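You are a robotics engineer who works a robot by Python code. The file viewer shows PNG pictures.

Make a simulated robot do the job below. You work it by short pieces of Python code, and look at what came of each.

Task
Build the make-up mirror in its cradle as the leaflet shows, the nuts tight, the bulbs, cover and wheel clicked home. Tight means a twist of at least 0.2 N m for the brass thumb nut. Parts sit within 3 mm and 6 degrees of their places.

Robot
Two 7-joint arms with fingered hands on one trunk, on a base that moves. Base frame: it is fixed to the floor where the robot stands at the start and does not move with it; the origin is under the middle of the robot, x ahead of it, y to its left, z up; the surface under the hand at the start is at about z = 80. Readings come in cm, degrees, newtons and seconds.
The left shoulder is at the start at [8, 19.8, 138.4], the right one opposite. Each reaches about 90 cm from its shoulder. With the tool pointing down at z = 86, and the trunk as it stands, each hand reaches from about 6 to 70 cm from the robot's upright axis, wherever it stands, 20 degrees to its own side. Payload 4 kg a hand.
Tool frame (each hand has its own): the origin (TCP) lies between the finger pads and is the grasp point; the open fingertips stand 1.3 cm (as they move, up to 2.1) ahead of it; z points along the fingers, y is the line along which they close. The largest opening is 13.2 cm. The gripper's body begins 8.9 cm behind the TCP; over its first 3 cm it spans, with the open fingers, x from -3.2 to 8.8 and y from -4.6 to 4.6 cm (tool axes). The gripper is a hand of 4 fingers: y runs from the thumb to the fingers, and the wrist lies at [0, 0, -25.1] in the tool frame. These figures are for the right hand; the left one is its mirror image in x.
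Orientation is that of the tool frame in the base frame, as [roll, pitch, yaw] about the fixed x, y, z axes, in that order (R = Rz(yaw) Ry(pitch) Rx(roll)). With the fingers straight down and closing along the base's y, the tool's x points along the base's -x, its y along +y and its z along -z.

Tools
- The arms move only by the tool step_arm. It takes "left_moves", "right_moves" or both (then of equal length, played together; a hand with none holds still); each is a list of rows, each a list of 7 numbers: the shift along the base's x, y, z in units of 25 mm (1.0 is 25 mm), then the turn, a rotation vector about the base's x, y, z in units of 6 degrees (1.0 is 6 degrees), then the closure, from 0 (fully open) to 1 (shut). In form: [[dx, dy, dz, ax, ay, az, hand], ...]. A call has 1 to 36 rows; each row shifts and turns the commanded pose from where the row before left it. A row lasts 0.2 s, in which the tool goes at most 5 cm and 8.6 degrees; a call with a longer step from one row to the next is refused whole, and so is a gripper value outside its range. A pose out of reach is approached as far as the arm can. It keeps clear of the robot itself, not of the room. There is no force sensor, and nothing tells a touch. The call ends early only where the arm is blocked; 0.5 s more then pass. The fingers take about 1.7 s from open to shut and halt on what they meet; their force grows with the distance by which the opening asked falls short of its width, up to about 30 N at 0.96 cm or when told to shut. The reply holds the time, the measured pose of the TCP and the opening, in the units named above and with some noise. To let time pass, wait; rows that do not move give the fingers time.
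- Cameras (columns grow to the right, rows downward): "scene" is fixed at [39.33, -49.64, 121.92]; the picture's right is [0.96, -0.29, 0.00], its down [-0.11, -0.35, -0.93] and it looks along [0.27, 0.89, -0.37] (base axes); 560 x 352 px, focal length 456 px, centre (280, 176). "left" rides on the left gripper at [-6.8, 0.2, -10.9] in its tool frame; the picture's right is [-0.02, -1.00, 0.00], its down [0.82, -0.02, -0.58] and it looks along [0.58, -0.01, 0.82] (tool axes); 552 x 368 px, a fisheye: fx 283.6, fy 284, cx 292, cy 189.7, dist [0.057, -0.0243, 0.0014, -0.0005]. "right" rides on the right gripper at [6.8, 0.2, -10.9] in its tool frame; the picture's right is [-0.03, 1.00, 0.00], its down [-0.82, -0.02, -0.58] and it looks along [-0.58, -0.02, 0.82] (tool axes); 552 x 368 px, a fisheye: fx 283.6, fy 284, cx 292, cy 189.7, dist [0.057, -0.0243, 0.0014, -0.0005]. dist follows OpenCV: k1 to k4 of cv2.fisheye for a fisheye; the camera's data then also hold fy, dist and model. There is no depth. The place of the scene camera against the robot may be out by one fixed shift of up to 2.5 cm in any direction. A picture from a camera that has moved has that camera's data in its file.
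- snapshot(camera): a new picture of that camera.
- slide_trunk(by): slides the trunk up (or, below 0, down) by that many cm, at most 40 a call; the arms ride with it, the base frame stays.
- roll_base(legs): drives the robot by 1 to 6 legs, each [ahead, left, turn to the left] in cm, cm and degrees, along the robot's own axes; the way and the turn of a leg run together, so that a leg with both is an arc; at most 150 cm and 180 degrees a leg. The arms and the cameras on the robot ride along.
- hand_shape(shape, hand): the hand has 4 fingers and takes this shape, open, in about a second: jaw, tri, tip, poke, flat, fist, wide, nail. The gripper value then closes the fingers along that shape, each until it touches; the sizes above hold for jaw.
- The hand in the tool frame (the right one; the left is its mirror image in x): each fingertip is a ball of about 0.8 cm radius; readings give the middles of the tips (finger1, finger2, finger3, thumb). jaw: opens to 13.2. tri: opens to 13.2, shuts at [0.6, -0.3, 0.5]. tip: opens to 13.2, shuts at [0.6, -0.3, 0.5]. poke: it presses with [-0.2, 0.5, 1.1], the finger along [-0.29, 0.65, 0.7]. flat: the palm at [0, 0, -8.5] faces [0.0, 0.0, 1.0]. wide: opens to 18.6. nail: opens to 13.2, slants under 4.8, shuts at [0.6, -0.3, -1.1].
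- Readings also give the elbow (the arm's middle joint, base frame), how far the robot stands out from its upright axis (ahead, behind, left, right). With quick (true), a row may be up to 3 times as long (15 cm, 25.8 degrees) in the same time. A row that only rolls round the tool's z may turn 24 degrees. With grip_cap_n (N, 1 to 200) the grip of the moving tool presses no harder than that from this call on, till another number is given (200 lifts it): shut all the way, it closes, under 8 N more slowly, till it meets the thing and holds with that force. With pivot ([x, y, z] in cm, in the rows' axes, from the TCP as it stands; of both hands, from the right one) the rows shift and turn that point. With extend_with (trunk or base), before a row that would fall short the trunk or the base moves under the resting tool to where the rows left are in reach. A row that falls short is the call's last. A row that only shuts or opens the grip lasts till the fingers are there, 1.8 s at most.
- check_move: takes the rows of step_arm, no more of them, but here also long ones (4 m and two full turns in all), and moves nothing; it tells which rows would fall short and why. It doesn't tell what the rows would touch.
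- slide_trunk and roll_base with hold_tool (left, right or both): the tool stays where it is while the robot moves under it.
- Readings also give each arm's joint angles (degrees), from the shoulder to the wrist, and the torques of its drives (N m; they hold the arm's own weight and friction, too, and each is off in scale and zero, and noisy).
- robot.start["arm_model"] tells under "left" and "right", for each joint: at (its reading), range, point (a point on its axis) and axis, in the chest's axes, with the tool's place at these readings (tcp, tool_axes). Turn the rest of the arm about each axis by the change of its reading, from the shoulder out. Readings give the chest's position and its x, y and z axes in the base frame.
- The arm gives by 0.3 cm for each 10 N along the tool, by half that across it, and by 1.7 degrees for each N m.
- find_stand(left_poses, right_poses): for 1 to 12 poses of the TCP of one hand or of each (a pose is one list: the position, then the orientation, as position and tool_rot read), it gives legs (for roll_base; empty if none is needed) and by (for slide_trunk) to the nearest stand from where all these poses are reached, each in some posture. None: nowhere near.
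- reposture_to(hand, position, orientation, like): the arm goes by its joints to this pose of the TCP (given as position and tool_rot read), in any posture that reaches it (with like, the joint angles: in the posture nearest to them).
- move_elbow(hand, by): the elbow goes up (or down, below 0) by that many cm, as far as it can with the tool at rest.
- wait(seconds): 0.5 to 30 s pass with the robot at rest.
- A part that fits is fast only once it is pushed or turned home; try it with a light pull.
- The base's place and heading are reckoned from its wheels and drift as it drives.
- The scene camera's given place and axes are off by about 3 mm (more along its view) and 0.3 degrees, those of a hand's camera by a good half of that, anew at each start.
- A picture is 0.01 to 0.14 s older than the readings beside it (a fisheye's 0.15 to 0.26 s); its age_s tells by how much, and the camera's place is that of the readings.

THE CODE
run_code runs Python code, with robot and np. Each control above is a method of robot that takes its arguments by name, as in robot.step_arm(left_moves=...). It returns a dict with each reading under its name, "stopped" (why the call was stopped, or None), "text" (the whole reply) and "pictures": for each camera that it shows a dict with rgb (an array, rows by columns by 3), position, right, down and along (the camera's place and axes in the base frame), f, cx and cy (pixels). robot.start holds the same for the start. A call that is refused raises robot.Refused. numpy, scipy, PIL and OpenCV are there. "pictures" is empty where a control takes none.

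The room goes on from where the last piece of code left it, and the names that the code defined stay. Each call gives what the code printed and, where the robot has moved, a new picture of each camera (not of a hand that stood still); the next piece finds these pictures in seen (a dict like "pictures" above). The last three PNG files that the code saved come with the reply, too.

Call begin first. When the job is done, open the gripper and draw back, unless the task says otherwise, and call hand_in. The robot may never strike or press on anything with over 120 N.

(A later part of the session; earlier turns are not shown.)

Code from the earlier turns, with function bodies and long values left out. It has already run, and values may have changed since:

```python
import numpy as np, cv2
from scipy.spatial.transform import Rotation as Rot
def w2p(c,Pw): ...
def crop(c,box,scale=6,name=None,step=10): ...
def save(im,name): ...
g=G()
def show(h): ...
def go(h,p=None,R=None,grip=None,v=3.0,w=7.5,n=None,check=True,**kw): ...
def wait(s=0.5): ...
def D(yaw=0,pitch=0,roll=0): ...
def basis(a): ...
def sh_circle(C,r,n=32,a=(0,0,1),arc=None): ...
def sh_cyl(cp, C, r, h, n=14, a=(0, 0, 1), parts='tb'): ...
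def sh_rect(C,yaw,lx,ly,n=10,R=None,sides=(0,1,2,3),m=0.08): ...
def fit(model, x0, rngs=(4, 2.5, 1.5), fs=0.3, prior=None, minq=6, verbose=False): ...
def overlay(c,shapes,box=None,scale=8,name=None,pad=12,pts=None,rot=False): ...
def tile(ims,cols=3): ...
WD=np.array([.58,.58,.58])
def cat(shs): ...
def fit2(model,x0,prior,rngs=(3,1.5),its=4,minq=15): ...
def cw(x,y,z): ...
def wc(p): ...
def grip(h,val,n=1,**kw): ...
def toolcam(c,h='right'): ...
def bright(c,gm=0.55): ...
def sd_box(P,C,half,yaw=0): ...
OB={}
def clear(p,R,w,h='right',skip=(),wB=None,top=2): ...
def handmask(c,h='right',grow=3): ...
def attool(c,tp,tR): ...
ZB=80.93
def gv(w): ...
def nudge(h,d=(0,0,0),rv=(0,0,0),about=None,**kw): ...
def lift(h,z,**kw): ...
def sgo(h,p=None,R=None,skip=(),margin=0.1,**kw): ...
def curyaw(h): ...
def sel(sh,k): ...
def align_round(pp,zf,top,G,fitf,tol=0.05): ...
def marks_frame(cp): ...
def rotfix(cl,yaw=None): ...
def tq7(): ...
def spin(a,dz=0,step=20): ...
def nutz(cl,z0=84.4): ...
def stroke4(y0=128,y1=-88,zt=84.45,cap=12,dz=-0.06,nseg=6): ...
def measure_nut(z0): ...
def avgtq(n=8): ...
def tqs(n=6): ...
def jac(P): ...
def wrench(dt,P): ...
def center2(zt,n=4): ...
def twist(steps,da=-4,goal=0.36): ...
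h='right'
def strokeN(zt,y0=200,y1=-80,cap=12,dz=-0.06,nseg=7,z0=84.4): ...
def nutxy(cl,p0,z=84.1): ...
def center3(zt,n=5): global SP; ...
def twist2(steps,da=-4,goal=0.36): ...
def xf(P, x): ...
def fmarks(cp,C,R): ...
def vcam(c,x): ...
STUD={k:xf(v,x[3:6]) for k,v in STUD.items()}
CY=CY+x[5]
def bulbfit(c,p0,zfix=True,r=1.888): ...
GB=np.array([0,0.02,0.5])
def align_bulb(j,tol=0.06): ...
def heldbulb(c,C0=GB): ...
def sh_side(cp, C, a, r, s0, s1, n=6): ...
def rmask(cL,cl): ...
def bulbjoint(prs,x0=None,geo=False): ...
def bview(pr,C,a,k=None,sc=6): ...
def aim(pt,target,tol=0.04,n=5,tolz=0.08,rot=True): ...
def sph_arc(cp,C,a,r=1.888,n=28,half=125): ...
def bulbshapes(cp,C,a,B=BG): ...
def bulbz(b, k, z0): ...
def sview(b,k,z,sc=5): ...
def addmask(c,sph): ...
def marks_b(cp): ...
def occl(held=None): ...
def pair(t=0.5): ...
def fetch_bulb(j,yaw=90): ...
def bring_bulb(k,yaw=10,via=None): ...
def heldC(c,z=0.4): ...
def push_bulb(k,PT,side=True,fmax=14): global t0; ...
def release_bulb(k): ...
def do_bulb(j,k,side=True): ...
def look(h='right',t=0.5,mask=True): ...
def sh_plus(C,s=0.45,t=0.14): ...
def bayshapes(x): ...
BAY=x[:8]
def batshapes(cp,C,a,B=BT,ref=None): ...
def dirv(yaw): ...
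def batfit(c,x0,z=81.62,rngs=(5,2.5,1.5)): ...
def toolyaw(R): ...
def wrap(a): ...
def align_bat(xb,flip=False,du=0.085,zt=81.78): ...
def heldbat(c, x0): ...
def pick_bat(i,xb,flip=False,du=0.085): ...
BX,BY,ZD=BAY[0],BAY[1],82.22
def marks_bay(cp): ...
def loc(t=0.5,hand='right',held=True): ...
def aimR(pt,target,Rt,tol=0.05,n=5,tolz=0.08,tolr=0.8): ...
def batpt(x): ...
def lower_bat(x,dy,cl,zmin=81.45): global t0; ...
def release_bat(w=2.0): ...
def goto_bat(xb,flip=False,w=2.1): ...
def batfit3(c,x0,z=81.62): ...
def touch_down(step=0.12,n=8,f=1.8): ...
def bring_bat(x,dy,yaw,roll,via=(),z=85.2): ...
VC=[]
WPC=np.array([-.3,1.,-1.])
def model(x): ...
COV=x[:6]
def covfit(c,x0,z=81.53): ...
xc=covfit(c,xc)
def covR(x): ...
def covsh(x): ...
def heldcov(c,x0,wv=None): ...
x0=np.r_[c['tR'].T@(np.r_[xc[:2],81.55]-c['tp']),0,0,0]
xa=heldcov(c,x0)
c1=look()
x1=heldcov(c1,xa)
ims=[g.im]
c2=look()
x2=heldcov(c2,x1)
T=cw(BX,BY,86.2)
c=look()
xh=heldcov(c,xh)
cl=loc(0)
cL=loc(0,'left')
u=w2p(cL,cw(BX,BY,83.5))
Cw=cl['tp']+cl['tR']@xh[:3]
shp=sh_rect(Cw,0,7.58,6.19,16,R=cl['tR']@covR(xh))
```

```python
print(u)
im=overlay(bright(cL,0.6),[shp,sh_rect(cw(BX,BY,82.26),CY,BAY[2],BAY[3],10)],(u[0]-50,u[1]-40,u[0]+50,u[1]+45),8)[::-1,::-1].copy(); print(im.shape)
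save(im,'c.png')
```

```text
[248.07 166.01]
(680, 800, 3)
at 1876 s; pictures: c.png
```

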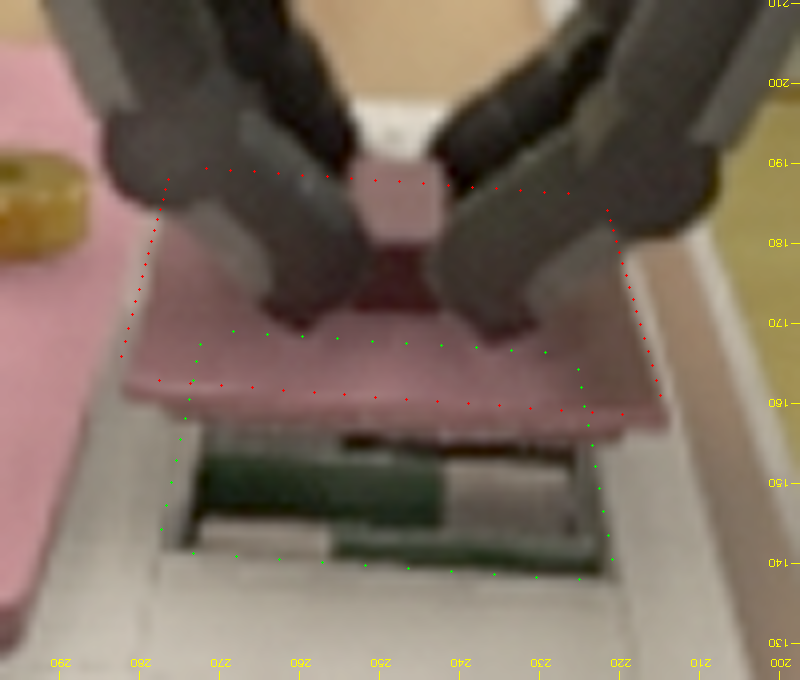

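```python
WPD=np.array([-.4,.8,.5])   # pink -> deck
def covleft(cL,cl,xh):
    Cw=cl['tp']+cl['tR']@xh[:3]; Rw=cl['tR']@covR(xh); b=bright(cL,0.7); b.pop('F',None); b['mask']=cL['mask']|rmask(cL,cl)
    def shp(x): return sh_rect(Cw+[x[0],0,x[1]],0,7.58,6.19,16,R=Rw,sides=(1,3))
    x=fit2(lambda x:[(b,shp(x),WPD)],[0,0],lambda x:x/[.5,.05]*0.3,rngs=(3,1.5),minq=4); u=w2p(cL,Cw)
    g.im2=overlay(b,[sh_rect(Cw,0,7.58,6.19,16,R=Rw),sh_rect(cw(BX,BY,82.26),CY,BAY[2],BAY[3],10)],(u[0]-45,u[1]-35,u[0]+45,u[1]+25),8)[::-1,::-1].copy()
    return Cw+[x[0],0,0]
def covstate(t=0.5):
    global xh
    cl=loc(t); q1=g.q; xh=heldcov(cl,xh); Cw=cl['tp']+cl['tR']@xh[:3]; Rw=cl['tR']@covR(xh); cL=loc(0,'left'); q2=g.q; Cl=covleft(cL,cl,xh)
    rv=Rot.from_matrix(D(90+CY)@Rw.T).as_rotvec(degrees=True)
    print('  cover',(wc(Cw)-[BX,BY,0]).round(2),'left x',round(wc(Cl)[0]-BX,2),'rv',rv.round(1),q1,q2,g.q,'held',xh.round(2))
    return cl,Cw,Cl,rv
for zt in (83.6,83.1,83.1,83.1,83.1,83.1):
    cl,Cw,Cl,rv=covstate(); d=cw(BX,BY,zt)-(Cw+Cl)/2
    if np.linalg.norm(d[:2])<0.04 and abs(d[2])<0.08 and abs(rv[2])<0.4: break
    nudge(h,d,rv*[0.3,0.3,0.8],about=xh[:3],v=0.5)
save(tile([g.im,g.im2],2),'b.png')
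```

```text
cover [ 0.15 -0.01 84.6 ] left x 0.11 rv [-0.   0.4 -0.6] (35, 0.1, 0.83) (46, 0.14, 0.91) (24, 0.21, 1.0) held [ 0.02 -0.1   1.38  0.6  -0.32  0.26]
  cover [-0.01  0.   83.44] left x -0.03 rv [-0.4  0.8 -0.7] (34, 0.13, 0.82) (33, 0.17, 0.97) (23, 0.06, 1.0) held [-0.08 -0.07  1.53  1.09 -0.77 -0.24]
  cover [-0.04  0.05 83.1 ] left x -0.06 rv [-0.2  1.2 -0.1] (34, 0.11, 0.79) (31, 0.15, 0.97) (23, 0.07, 1.0) held [-0.09 -0.06  1.53  1.7  -0.63 -0.17]
  cover [ 0.02  0.01 83.04] left x 0.01 rv [-0.5  0.6 -0. ] (33, 0.11, 0.73) (33, 0.15, 0.97) (23, 0.09, 1.0) held [-0.08 -0.06  1.54  1.49 -0.7  -0.08]
at 1881 s; pictures: scene, right, b.png
```

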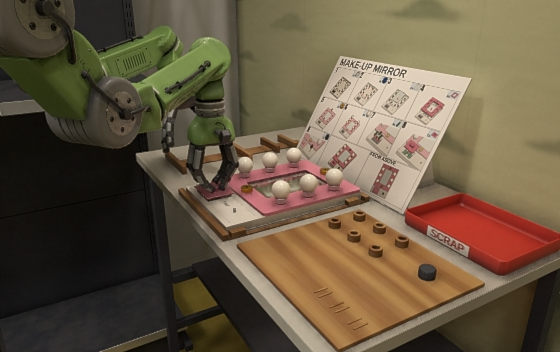

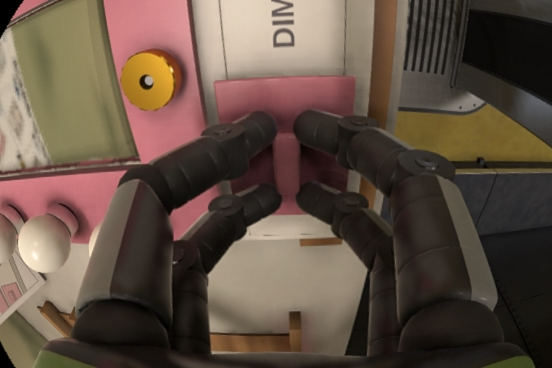

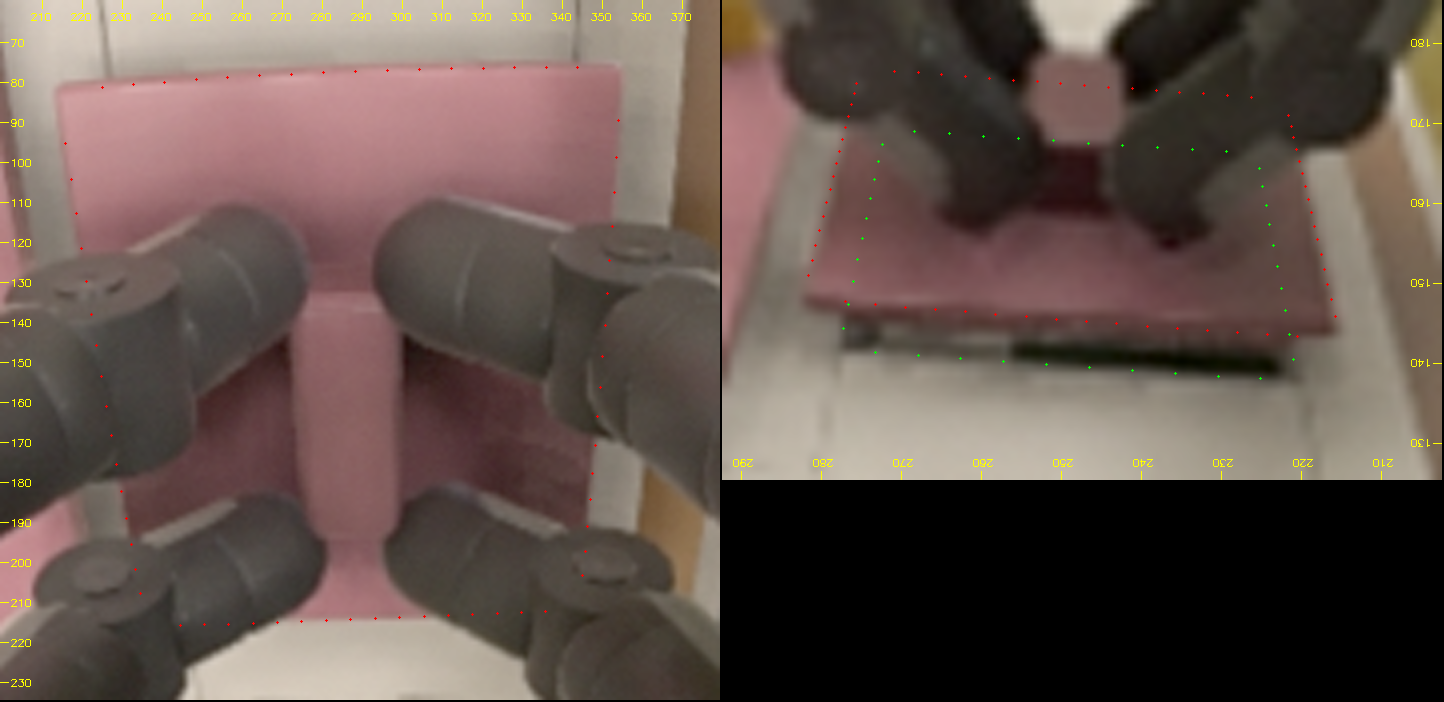

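```python
def heldcov(c,x0,wv=None):
    tc=toolcam(c); tc['mask']=handmask(c,grow=2); xp=np.array([0.02,-0.09,1.39,0,-0.3,0.3]); x0=np.array(x0,float); x0[2]=1.39
    x=fit2(lambda x:[(tc,covsh(x),wv)],x0,lambda x:(x-xp)/[.3,.3,.003,0.3,0.3,3]*0.3,rngs=(3,2,1.5),minq=6)
    g.im=overlay(bright(tc,0.6),[covsh(x)],(200,60,380,235),4); return x
for zt in (83.05,)*5:
    cl,Cw,Cl,rv=covstate(); d=cw(BX,BY,zt)-(Cw+Cl)/2
    if np.linalg.norm(d[:2])<0.04 and abs(d[2])<0.1 and abs(rv[2])<0.4: break
    nudge(h,d,rv*[0.3,0.3,0.8],about=xh[:3],v=0.5)
t0=tqs(3); ims=[g.im2]
for i in range(6):
    nudge(h,np.r_[d[:2]*0.6,-0.15],v=0.4); w=wrench(tqs(2)-t0,Cw); cl,Cw,Cl,rv=covstate(0); d=cw(BX,BY,0)-(Cw+Cl)/2; print(i,'F',w.round(1)); ims.append(g.im2)
    if -w[2]>2.5: break
save(tile(ims[-4:],2),'b.png')
```

```text
cover [ 0.06 -0.04 83.19] left x 0.03 rv [ 0.6 -0.8 -0.3] (33, 0.11, 0.76) (33, 0.14, 0.94) (22, 0.13, 1.0) held [-0.03 -0.1   1.39  0.03  0.32 -0.37]
  cover [ 0.01  0.   83.03] left x 0.01 rv [ 0.8 -0.6 -0. ] (36, 0.12, 0.78) (31, 0.14, 0.97) (22, 0.14, 0.95) held [-0.03 -0.07  1.39 -0.11  0.3  -0.59]
  cover [-0.01 -0.05 82.9 ] left x -0.0 rv [ 0.1 -0.6 -0.3] (35, 0.14, 0.74) (32, 0.13, 0.94) (21, 0.19, 1.0) held [ 0.03 -0.06  1.39 -0.08 -0.45 -0.83]
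0 F [-0.3 -0.2  0.2  0.1]
  cover [ 0.03 -0.05 82.78] left x -0.01 rv [-0.1 -0.6 -0.3] (35, 0.1, 0.8) (32, 0.14, 1.0) (22, 0.05, 1.0) held [-0.   -0.11  1.39 -0.02 -0.62 -0.97]
1 F [ 1.3 -0.2  0.5  0.1]
  cover [ 0.02 -0.08 82.65] left x 0.0 rv [-0.1 -0.5 -0.2] (31, 0.11, 0.81) (33, 0.12, 0.97) (22, 0.1, 1.0) held [-0.01 -0.11  1.39  0.1  -0.65 -0.79]
2 F [ 1.7 -0.4 -0.4  0.1]
  cover [ 0.06  0.02 82.5 ] left x -0.01 rv [ 0.1 -0.5 -0.7] (35, 0.09, 0.77) (37, 0.22, 0.84) (23, 0.1, 1.0) held [-0.01 -0.15  1.39  0.03 -0.42 -1.36]
3 F [ 0.8  1.3 -1.5  0.1]
  cover [ 0.03 -0.03 82.43] left x -0.03 rv [ 0.2 -0.5 -0.9] (36, 0.12, 0.75) (39, 0.2, 0.85) (21, 0.13, 1.0) held [-0.   -0.15  1.39  0.04 -0.18 -1.57]
4 F [ 2.2  1.4 -3.1  0.1]
at 1891 s; pictures: scene, right, b.png
```

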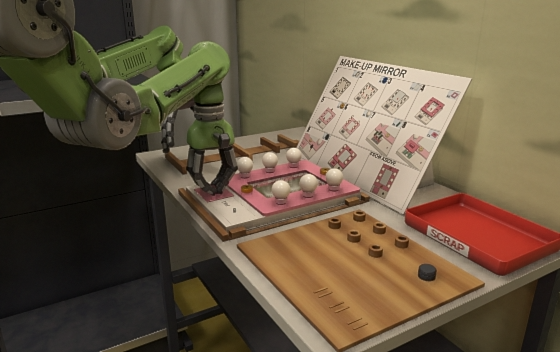

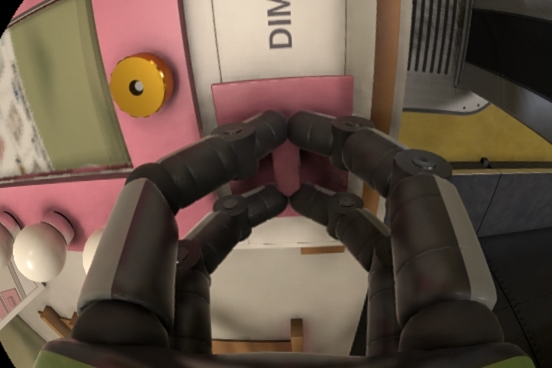

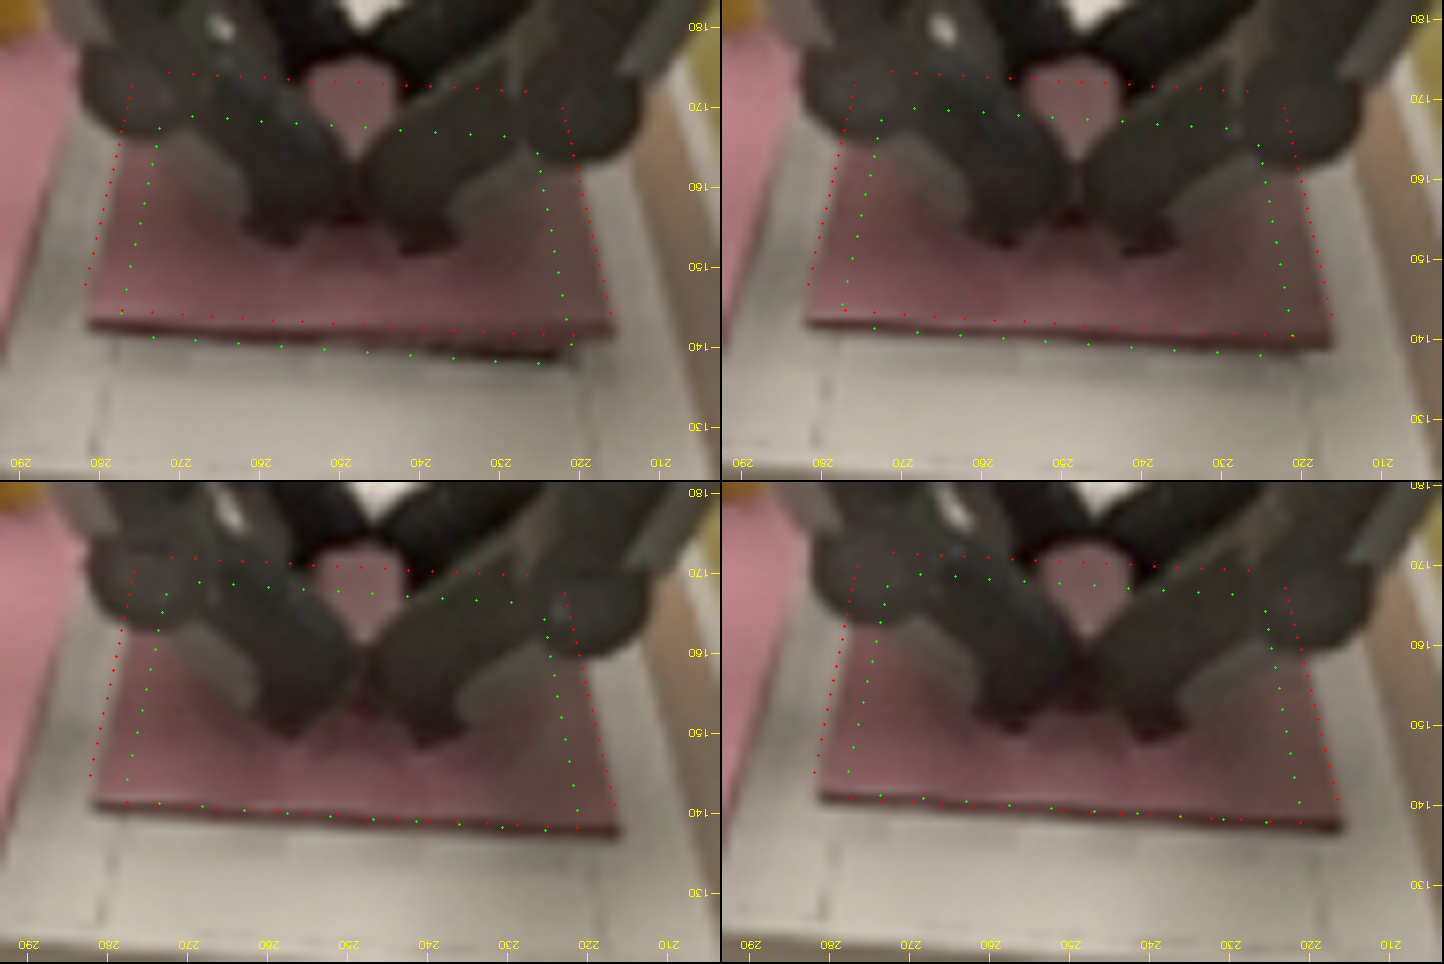

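```python
ims=[]
for i in range(8):
    nudge(h,[0,0,-0.18],v=0.4); w=wrench(tqs(2)-t0,Cw); cl,Cw,Cl,rv=covstate(0); print(i,'F',w.round(1),cl['tips'][:,1:].ravel())
    if -w[2]>18: break
ims.append(g.im2)
nudge(h,[0,0,-w[2]*0.042],v=0.4)
for i in range(7):
    w=wrench(tqs(2)-t0,Cw); cl,Cw,Cl,rv=covstate(0); print(i,'pull F',w.round(1),cl['tips'][:,1:].ravel())
    if w[2]>3 or Cw[2]>82.75: break
    nudge(h,[0,0,0.12],v=0.4)
ims.append(g.im2); save(tile(ims,2),'a.png')
```

```text
cover [ 0.04 -0.03 82.41] left x -0.04 rv [ 0.1 -0.5 -0.9] (36, 0.11, 0.75) (38, 0.23, 0.87) (21, 0.08, 1.0) held [-0.01 -0.15  1.39  0.03 -0.24 -1.56]
0 F [ 2.2  0.5 -4.2  0.1] [ 0.7   0.32  0.71  0.43 -0.93  0.34 -0.66  0.4 ]
  cover [ 0.04 -0.01 82.39] left x -0.01 rv [ 0.1 -0.4 -0.9] (35, 0.12, 0.77) (38, 0.23, 0.87) (20, 0.08, 1.0) held [-0.01 -0.14  1.39 -0.02 -0.24 -1.61]
1 F [ 2.5  4.6 -9.7  0. ] [ 0.7   0.32  0.9   0.51 -0.93  0.34 -0.66  0.4 ]
  cover [-0.   -0.   82.38] left x -0.0 rv [ 0.  -0.1 -0.6] (35, 0.11, 0.74) (35, 0.16, 0.91) (20, 0.07, 1.0) held [-0.01 -0.09  1.39  0.14 -0.22 -1.3 ]
2 F [  1.9   3.7 -13.    0.1] [ 0.7   0.32  0.9   0.51 -0.83  0.37 -0.7   0.37]
  cover [-0.01  0.   82.36] left x -0.01 rv [-0.1 -0.1 -0.5] (35, 0.1, 0.77) (38, 0.22, 0.84) (22, 0.07, 1.0) held [-0.01 -0.07  1.39  0.15 -0.31 -1.21]
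3 F [  2.2   4.6 -15.5   0.1] [ 0.7   0.32  0.9   0.51 -0.83  0.37 -0.7   0.37]
  cover [ 0.05  0.01 82.35] left x 0.0 rv [ 0.  -0.2 -0.9] (35, 0.13, 0.77) (33, 0.24, 0.85) (21, 0.07, 0.95) held [-0.01 -0.11  1.39 -0.06 -0.18 -1.62]
4 F [  2.8   5.3 -18.5   0.1] [ 0.7   0.32  0.79  0.31 -0.82  0.37 -0.62  0.36]
  cover [ 0.06 -0.01 82.36] left x 0.02 rv [ 0.3 -0.4 -0.9] (36, 0.12, 0.78) (34, 0.16, 0.94) (21, 0.06, 1.0) held [-0.01 -0.15  1.39 -0.04 -0.15 -1.55]
0 pull F [-0.8  1.2 -2.5  0.1] [ 0.7   0.32  0.72  0.43 -0.96  0.36 -0.78  0.36]
  cover [ 0.03 -0.01 82.37] left x 0.01 rv [ 0.4 -0.3 -0.7] (35, 0.12, 0.77) (34, 0.13, 0.97) (21, 0.06, 1.0) held [-0.   -0.13  1.39  0.11 -0.09 -1.38]
1 pull F [-1.5  1.3 -2.4  0.1] [ 0.7   0.32  0.72  0.43 -0.96  0.36 -0.78  0.36]
  cover [ 0.04 -0.02 82.39] left x 0.03 rv [ 0.4 -0.3 -0.7] (35, 0.13, 0.77) (35, 0.15, 0.94) (22, 0.09, 1.0) held [-0.   -0.16  1.39  0.06 -0.02 -1.38]
2 pull F [-1.7  1.  -0.3  0.1] [ 0.7   0.32  0.72  0.43 -0.96  0.36 -0.78  0.36]
  cover [ 0.03 -0.03 82.44] left x 0.02 rv [ 0.5 -0.4 -0.8] (35, 0.11, 0.8) (34, 0.12, 0.94) (22, 0.1, 1.0) held [-0.   -0.17  1.39  0.07 -0.06 -1.39]
3 pull F [-0.9 -0.1  4.1  0.1] [ 0.7   0.32  0.72  0.43 -0.96  0.36 -0.78  0.36]
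at 1904 s; pictures: scene, a.png
```

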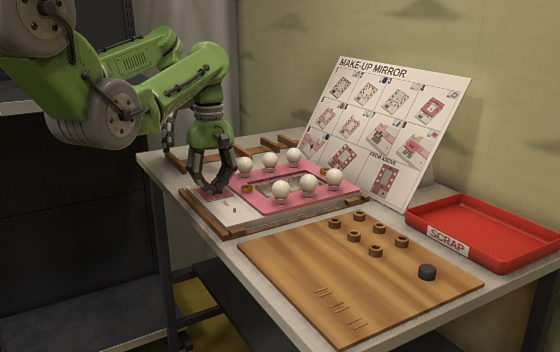

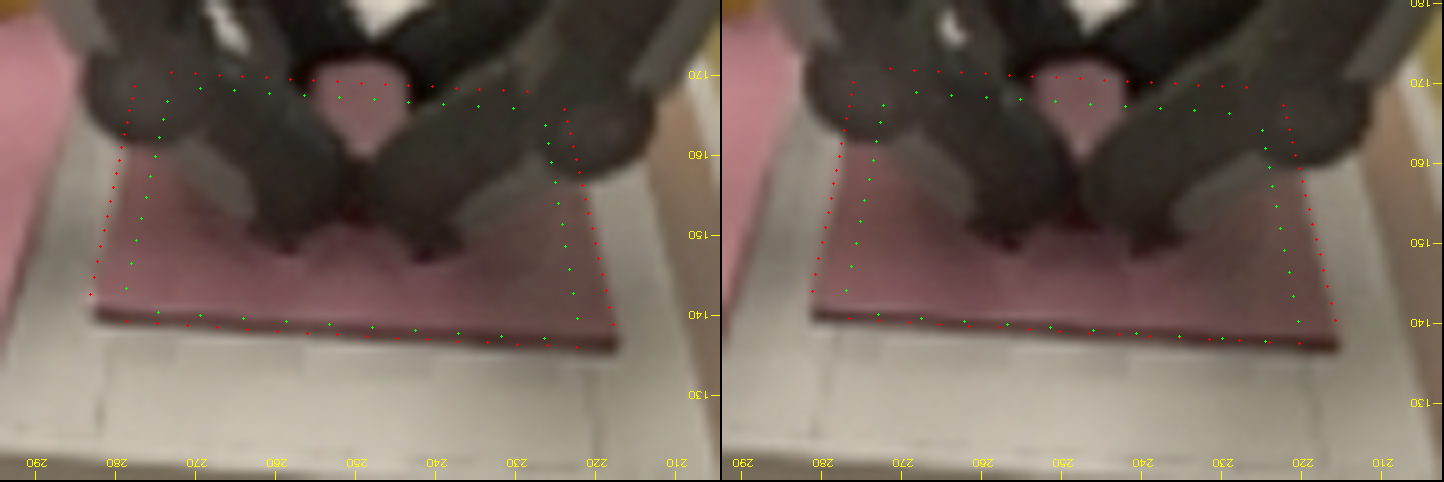

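```python
nudge(h,[0,0,-0.14],v=0.4); grip(h,gv(3.6)); wait(0.5); nudge(h,[0,0,3.5],v=1); g.extra=[]
cl=loc(); 
def marks_bay(cp): return marks_frame(cp)+[(sh_circle(np.r_[STUD['N'][:2],84.1],0.33,12),None)]
cl=loc(0); xq=fit(lambda x:[(cl,sh_rect([x[0],x[1],82.45],x[2],6.19,7.58,14),WPD)],np.r_[cw(BX,BY,0)[:2],CY],minq=4); print(wc(np.r_[xq[:2],0])-[BX,BY,0],xq[2]-CY,g.q)
COVW=xq
OB['coverp']=(sd_box,cw(BX,BY,82.3),np.array([3.1,3.8,0.2]),CY); OB['coverh']=(sd_box,cw(BX,BY,83.0),np.array([0.6,1.6,0.5]),CY)
def marks_bay(cp): return marks_frame(cp)+[(sh_circle(np.r_[STUD['N'][:2],84.1],0.33,12),None),(sh_rect([COVW[0],COVW[1],82.45],COVW[2],6.19,7.58,10),WPD)]
VS=[]; S0_=cw(-16,-6.1,82.2)
for off,yaw,pit in [([0,-2.0,85.3],90,0),([-2,0,85.3],0,0),([0,1.5,85.3],-80,0),([-2.0,0,85.3],180,0),([0,1.8,85.3],90,0)]:
    if abs(yaw-curyaw(h))>130: sgo(h,None,D((yaw+curyaw(h))/2),v=2)
    sgo(h,np.r_[S0_[:2]+off[:2],off[2]],D(yaw,pit),v=1.5); VS.append(loc()); print(VS[-1]['dx'][:3],g.q,g.st['right_joint angles'])
ims=[]
for c in VS:
    u=w2p(c,S0_+[0,0,0.5]); ims.append(crop(c,(u[0]-16,u[1]-18,u[0]+16,u[1]+18),11))
save(tile(ims,5),'b.png')
```

```text
[ 0.04 -0.01  0.  ] 0.6005445390061929 (44, 0.26, 0.73)
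[-0.03  0.   -0.08] (79, 0.2, 0.68) [-22.5, -18.9, 37.0, 85.5, 131.8, 131.1, -26.2]
[ 0.01  0.06 -0.09] (42, 0.1, 0.93) [-26.6, -15.0, 25.3, 95.8, 129.6, 135.2, 65.5]
[-0.12  0.1   0.05] (46, 0.16, 0.85) [-27.3, -6.0, 15.5, 97.7, 128.9, 136.3, 145.4]
[-0.11  0.06 -0.11] (57, 0.11, 0.88) [-26.8, -26.5, 46.8, 81.1, 135.3, 126.3, -108.5]
[ 0.01  0.02 -0.04] (76, 0.18, 0.79) [-28.3, -14.9, 34.5, 84.2, 131.9, 131.1, -20.1]
at 1929 s; pictures: scene, right, b.png
```

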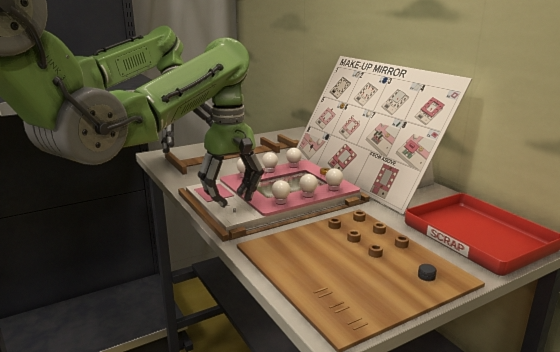

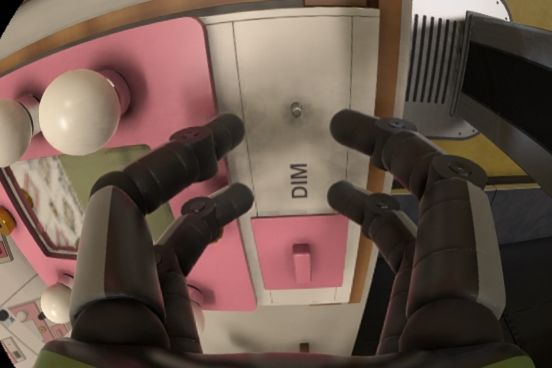

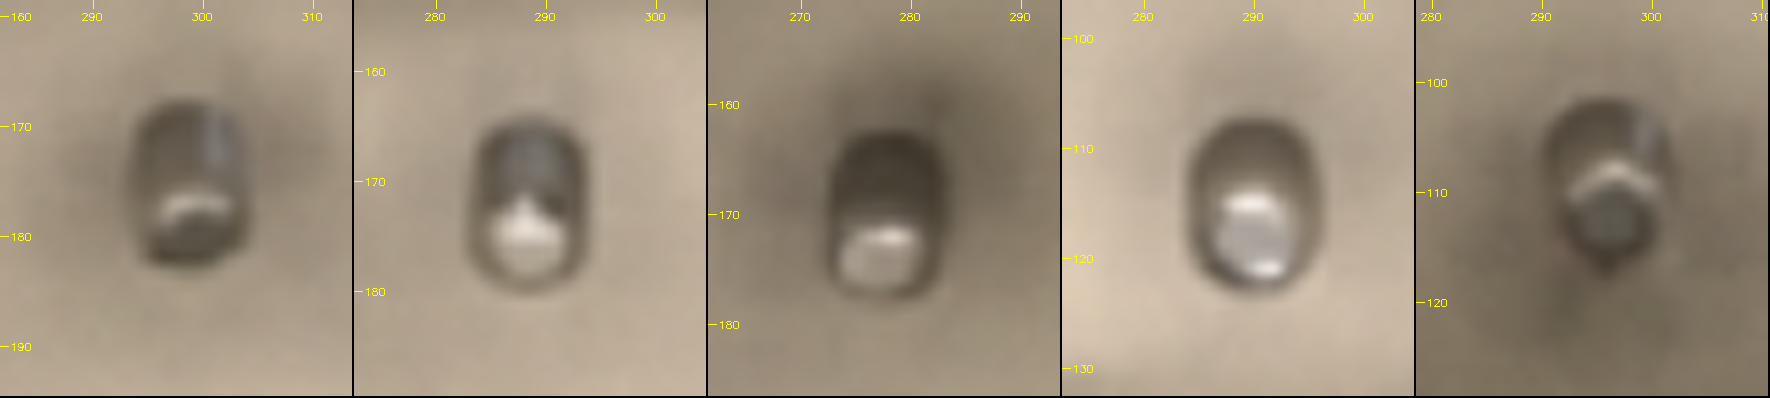

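```python
up=np.array([0,0,1.])
def shaftsh(cp,x): return cat([sh_side(cp,np.r_[x[:2],82.22],up,x[2],0.1,x[3]-82.22-0.2,5),sh_cyl(cp,[x[0],x[1],x[3]],x[2]*0.9,x[3]-82.22,7,parts='t'),sh_cyl(cp,[x[0],x[1],x[3]],x[2],x[3]-82.22,7,parts='b')])
x=fit(lambda x:[(c,shaftsh(c['position'],x),WD) for c in VS],np.r_[S0_[:2],0.28,83.1],rngs=(4,2,1.5),minq=4); print(wc(np.r_[x[:2],0]),x,g.q); SH=x
for c in VS:
    y=fit(lambda y:[(c,shaftsh(c['position'],np.r_[y,SH[2:]]),WD)],SH[:2],rngs=(3,1.5),minq=4); print((y-SH[:2]).round(2),g.q)
save(tile([overlay(c,[shaftsh(c['position'],SH)],scale=11,pad=8) for c in VS],5),'b.png')
lift(h,88,v=1.5); sgo(h,[62,5,88],D(60),v=2.5); grip(h,gv(3.4)); sgo(h,[77.6,-15.96,88],D(45),v=2.5); sgo(h,[77.6,-15.96,85.3],v=1.5)
c=look()
def whsh(cp,x): return cat([sh_cyl(cp,[x[0],x[1],x[3]],x[2],x[3]-ZB,20),sh_side(cp,np.r_[x[:2],ZB],up,x[2],0.15,x[3]-ZB-0.15,4)])
vs=[c,VC[5],VC[6]]
def model(x): 
    o=[]
    for i,c in enumerate(vs):
        d=attool(c,c['tp']+x[4+3*i:7+3*i],c['tR']); o.append((d,whsh(d['position'],x),WD))
    return o
x=fit2(model,np.r_[78.13,-15.96,1.34,82.31,np.zeros(9)],lambda x:x[4:]/0.06*0.4,rngs=(4,2,1.5),minq=5); print(x,g.q); WHL=x[:4]
save(tile([overlay(bright(d,0.45),[s],scale=8) for d,s,w in model(x)],3),'a.png')
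```

```text
[-16.01  -6.15   0.  ] [60.16 17.45  0.3  83.05] (113, 0.3, 0.78)
[ 0. -0.] (24, 0.17, 0.83)
[ 0.1  -0.03] (24, 0.13, 0.88)
[-0.   -0.05] (24, 0.1, 0.96)
[-0.01  0.02] (24, 0.12, 1.0)
[-0.   -0.03] (23, 0.21, 0.83)
[ 78.19 -15.84   1.34  82.33   0.05  -0.01   0.03  -0.02   0.01   0.02  -0.03   0.    -0.05] (144, 0.08, 1.0)
at 1937 s; pictures: scene, right, b.png, a.png
```

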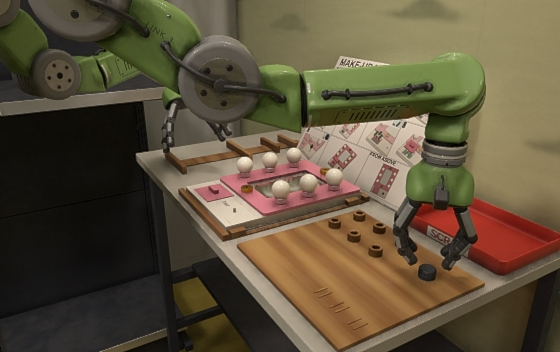

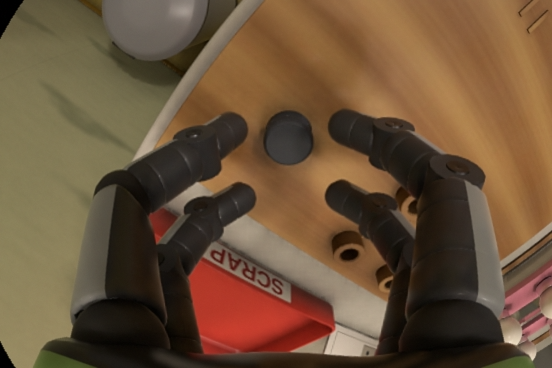

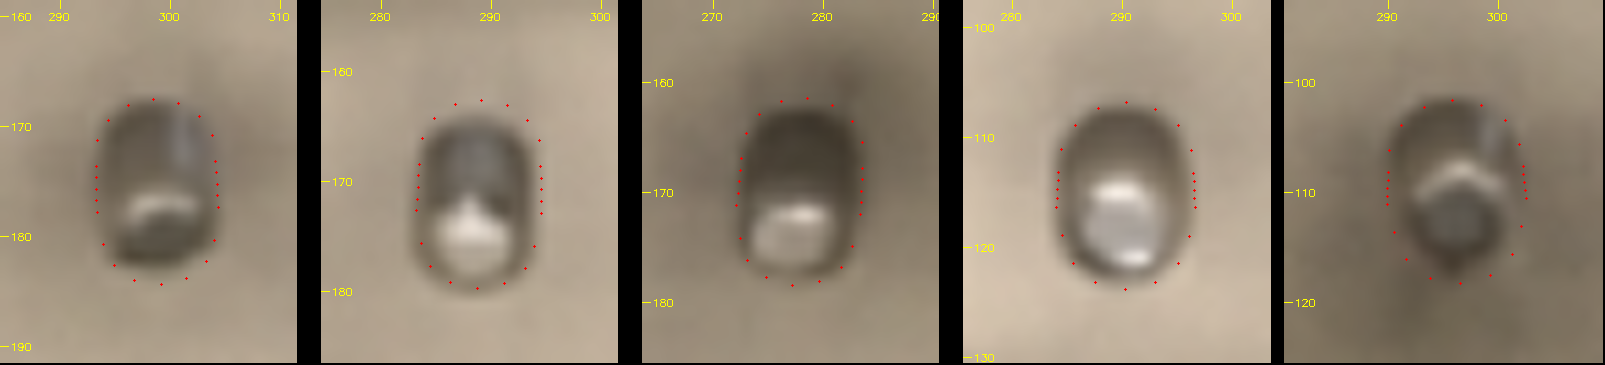

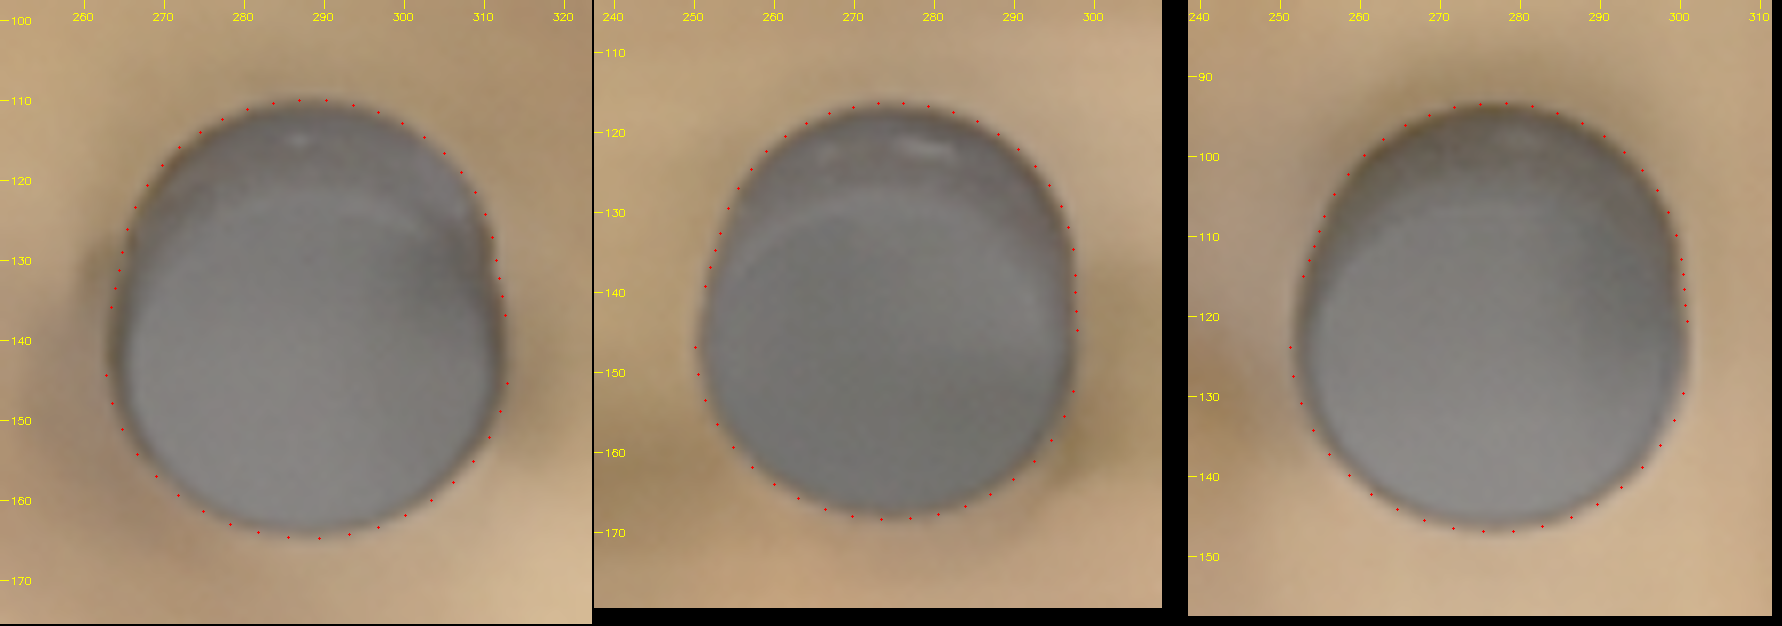

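```python
def whfit(c,p0,z): return fit(lambda x:[(c,whsh(c['position'],np.r_[x,1.34,82.33]),WD)],p0,rngs=(4,2,1.5),minq=5)
pw=np.r_[WHL[:2],82.33]; spin(90-curyaw(h),step=8)
c=align_round(pw,ZB+0.12,82.33,GB,whfit,0.07); xw=whfit(c,pw[:2],0); Cw0=c['tR'].T@(np.r_[xw,82.33]-c['tp']); print(Cw0)
def heldwh(c,C0,z=None):
    tc=toolcam(c); tc['mask']=handmask(c,grow=1); dn=np.array([0,0,-1.]); z=C0[2] if z is None else z
    def shp(x): C=np.r_[x,z]; return cat([sh_cyl(tc['position'],C,1.34,1.4,30,dn),sh_side(tc['position'],C,-dn,1.34,0.1,1.3,4)])
    x=fit(lambda x:[(tc,shp(x),WD)],C0[:2],rngs=(3,2,1.5),minq=5); g.im=overlay(bright(tc,0.5),[shp(x)],(235,100,345,215),5); return np.r_[x,z]
print(heldwh(c,Cw0),g.q); ims=[g.im]
grip(h,1.0,grip_cap_n=10); wait(1.0); c1=look(); Cw1=heldwh(c1,Cw0); print(Cw1,g.q,c1['tips']); ims.append(g.im)
nudge(h,[0,0,1.0],v=0.4); c2=look(); Cw2=heldwh(c2,Cw1); print(Cw2,g.q,c2['tips']); ims.append(g.im)
save(tile(ims,3),'a.png')
```

```text
pick [-0.05 -0.04] [ 0.22  0.08 -2.09] (47, 0.19, 0.87)
  pick [-0.05 -0.04] [-0.12  0.06 -0.5 ] (46, 0.16, 0.91)
  pick [ 0.   -0.03] [ 0.04 -0.04 -0.12] (48, 0.16, 0.94)
  pick [-0.   -0.02] [ 0.08  0.07 -0.  ] (48, 0.17, 0.94)
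  pick [-0.03 -0.07] [-0.08 -0.01  0.04] (46, 0.12, 0.93)
[ 0.01  0.1  -0.  ]
[ 0.01  0.1  -0.  ] (68, 0.11, 0.94)
[-0.08 -0.04 -0.  ] (7, 0.2, 1.0) [[ 1.79  0.71  0.51]
 [-1.82  0.46  0.45]
 [-1.81 -0.67  0.53]
 [ 1.92 -0.45  0.53]]
[-0.11 -0.03 -0.  ] (7, 0.12, 0.86) [[ 1.79  0.71  0.51]
 [-1.82  0.46  0.45]
 [-1.81 -0.67  0.53]
 [ 1.92 -0.45  0.53]]
at 1948 s; pictures: scene, right, a.png
```

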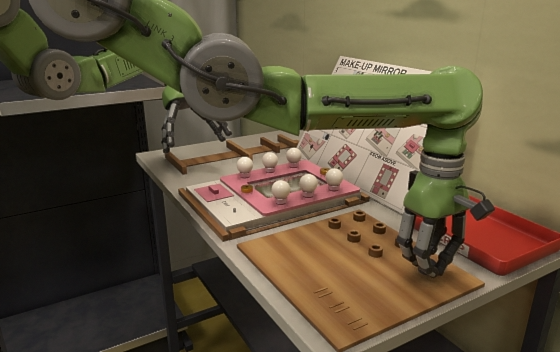

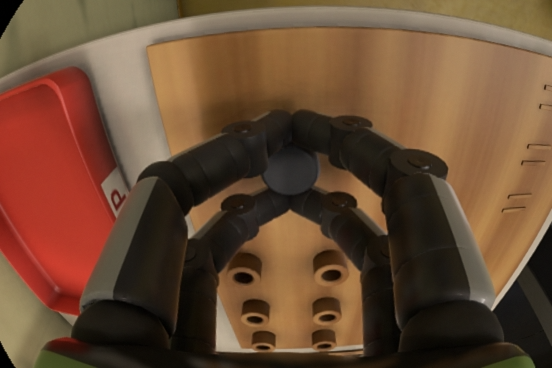

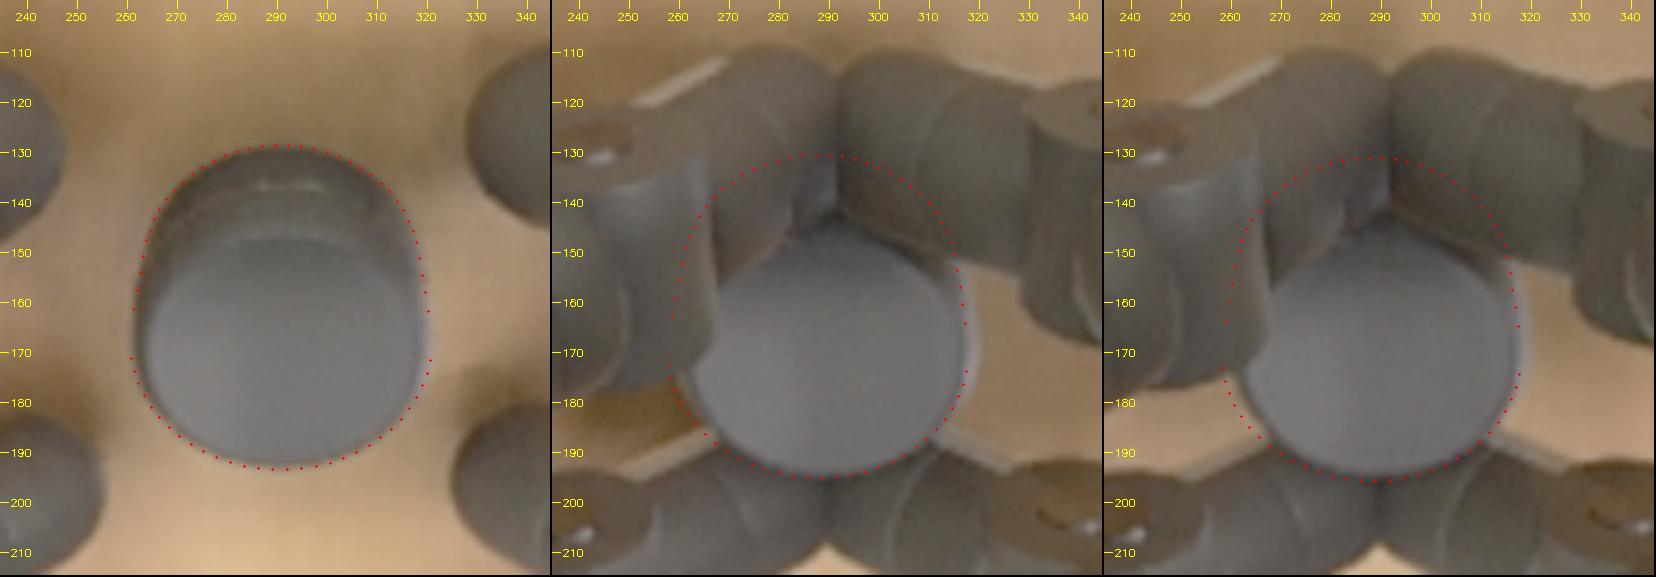

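```python
OB.pop('wheel'); g.extra=[(np.array([0,0,0.7]),1.5)]
lift(h,85.2,v=0.8); sgo(h,[70,-11,85.2],v=1.0); sgo(h,[62,4,85.6],v=1.0); c=look(); print(c['tips'][:,1],c['rgb'][170,290]); sgo(h,[60,17,86.3],v=1.0); sgo(h,[59.5,27,86.5],v=1.0)
def wpair(t=0.5):
    cl=loc(t); q=g.q; cL=loc(0,'left'); print(q,g.q,cl['dx'][:3].round(2),cL['dx'][:3].round(2)); b=bright(cL,0.6); b.pop('F',None); return cl,b
p1=wpair(); spin(-85,step=5); p2=wpair()
def wview2(pr,C,sc=9):
    cl,b=pr; Cw=cl['tp']+cl['tR']@C; u=w2p(b,Cw-[0,0,0.7]); a=cl['tR']@[0,0,-1.]
    return overlay(b,[cat([sh_cyl(b['position'],Cw,1.32,1.4,14,a),sh_side(b['position'],Cw,-a,1.32,0.1,1.3,4)])],(u[0]-35,u[1]-28,u[0]+35,u[1]+28),sc)[::-1,::-1].copy()
Cwh=np.array([-0.05,0.05,0]); save(tile([wview2(p1,Cwh),wview2(p2,Cwh)],2),'c.png')
```

```text
[ 0.71  0.46 -0.67 -0.45] [25 24 22]
(57, 0.08, 0.89) (65, 0.14, 0.91) [-0.02  0.05 -0.03] [-0.04  0.01 -0.01]
(42, 0.19, 0.9) (65, 0.14, 0.89) [ 0.01 -0.04 -0.04] [-0.04  0.02 -0.02]
at 1967 s; pictures: scene, right, c.png
```

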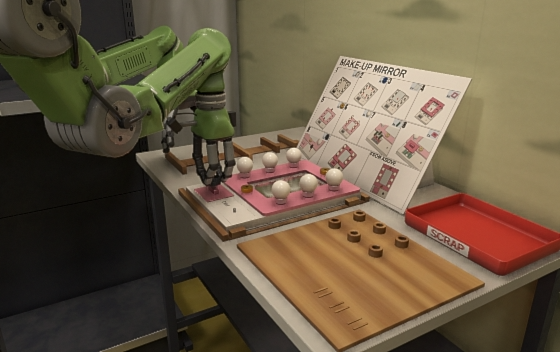

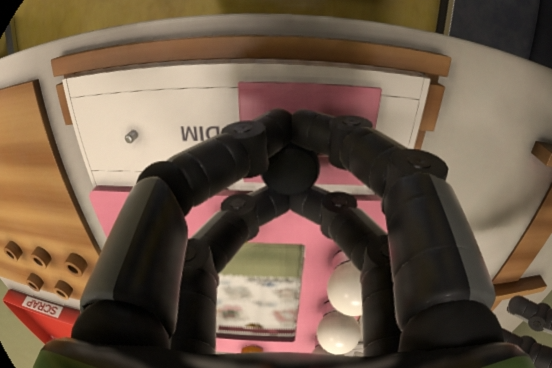

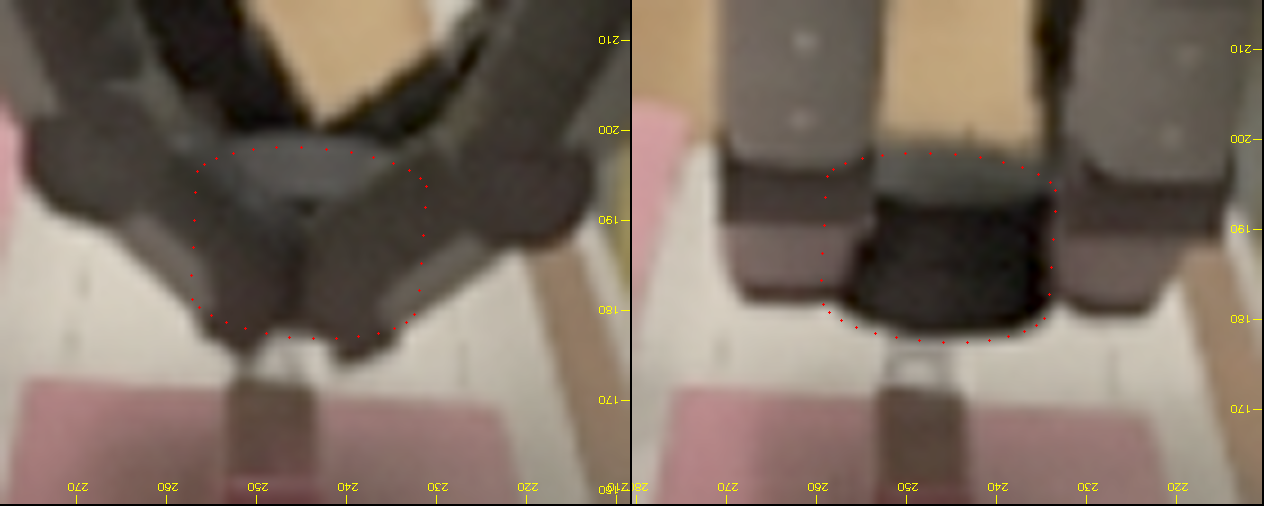

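```python
tc=toolcam(bright(c2,0.5)); tc.pop('F',None); tc['mask']=None; dn=np.array([0,0,-1.])
def model(x):
    o=[(tc,sh_circle(x,1.27,16,dn,(0,360)),None)]
    o=[(tc,sel(sh_circle(x,1.27,40,dn),np.cos(np.linspace(0,2*np.pi,40,endpoint=False))<0.3),np.array([-.6,-.6,-.6]))]
    cl,b=p2; Cw=cl['tp']+cl['tR']@x; a=cl['tR']@dn; xx,yy,_=basis(a); v=b['position']-Cw; az=np.degrees(np.arctan2(v@yy,v@xx))
    bb=dict(b); bb['mask']=None
    o+=[(bb,sh_circle(Cw-1.4*a,1.3,14,a,(az-45,az+50)),WD),(bb,sh_circle(Cw,1.3,10,a,(az+145,az+210)),WD)]
    return o
x=fit2(model,[0.02,0.05,-0.13],lambda x:x*0,rngs=(2.5,1.5,1.5),minq=4); print(x,g.sd,g.q)
save(tile([overlay(tc,[model(x)[0][1]],(245,130,335,205),6),wview2(p2,x)],2),'a.png'); Cwh=x
```

```text
[-0.05  0.13 -0.09] [0.02 0.01 0.01] (40, 0.39, 0.65)
at 1967 s; pictures: a.png
```

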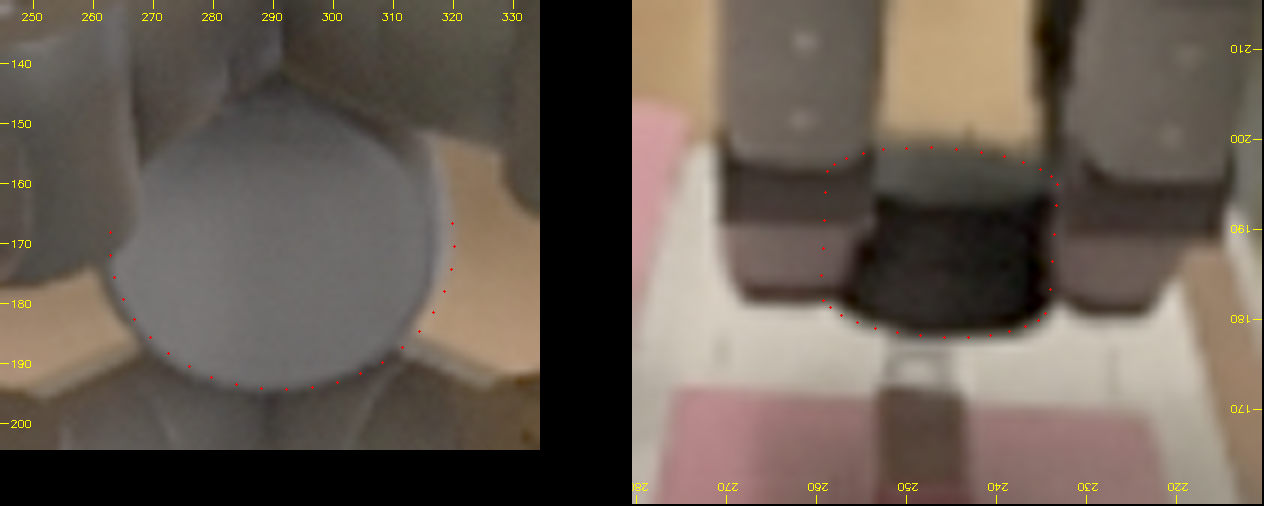

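```python
Cwh=np.array([0.0,0.06,-0.1]); PW=Cwh+[0,0,1.4]; ST=np.r_[SH[0]+0.01,SH[1]-0.01,83.03]
spin(85,step=5); sgo(h,[ST[0]-0.5,ST[1],86.0],v=1.0)
cl=aimR(PW,ST+[0,0,0.3],D(90),tol=0.04,tolr=0.5); t0=tqs(3); P=cl['tp']+cl['tR']@PW; ims=[]
for i in range(9):
    d=ST-P; nudge(h,np.r_[d[:2]*0.6,-0.18],v=0.4); w=wrench(tqs(2)-t0,P); cl=loc(0); P=cl['tp']+cl['tR']@PW
    print(i,(P-np.r_[ST[:2],0]).round(2),'F',w[:3].round(1),cl['tips'][:,2],g.q); ims.append(crop(bright(cl,0.45),(245,130,335,205),3))
    if -w[2]>3: break
cL=loc(0,'left'); b=bright(cL,0.6); save(tile(ims,5),'b.png'); save(wview2((cl,b),Cwh),'c.png')
```

```text
aim [ 0.1   0.13 -1.14] [ 0.4  0.  -0. ] (60, 0.09, 1.0) [-0.09 -0.02 -0.1 ]
  aim [-0.04 -0.03  0.1 ] [0.2 0.1 0.1] (59, 0.12, 0.98) [-0.05 -0.04 -0.12]
  aim [ 0.    0.01 -0.01] [-0.2 -0.3  0.1] (60, 0.09, 0.97) [-0.04 -0.05  0.05]
0 [-0.01  0.05 83.11] F [-0.7 -0.3  0.4] [0.51 0.45 0.53 0.53] (58, 0.1, 0.97)
1 [-0.02  0.01 82.93] F [-0.4 -0.2  1.1] [0.52 0.44 0.47 0.44] (60, 0.11, 0.97)
2 [-0.02 -0.04 82.78] F [-0.4 -0.3  0.2] [0.36 0.44 0.47 0.44] (60, 0.09, 0.97)
3 [ 0.01 -0.03 82.61] F [-0.5 -0.1  1.1] [0.52 0.44 0.48 0.44] (58, 0.09, 0.97)
4 [-0.01 -0.01 82.42] F [-0.7  2.1 -0.6] [0.36 0.53 0.34 0.43] (57, 0.1, 0.98)
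5 [-0.06 -0.03 82.33] F [-1.3  1.1 -2.6] [0.37 0.53 0.34 0.43] (58, 0.12, 0.98)
6 [-0.02 -0.05 82.18] F [ 0.7  1.3 -3. ] [0.41 0.43 0.45 0.43] (56, 0.11, 0.95)
at 1989 s; pictures: scene, right, b.png, c.png
```

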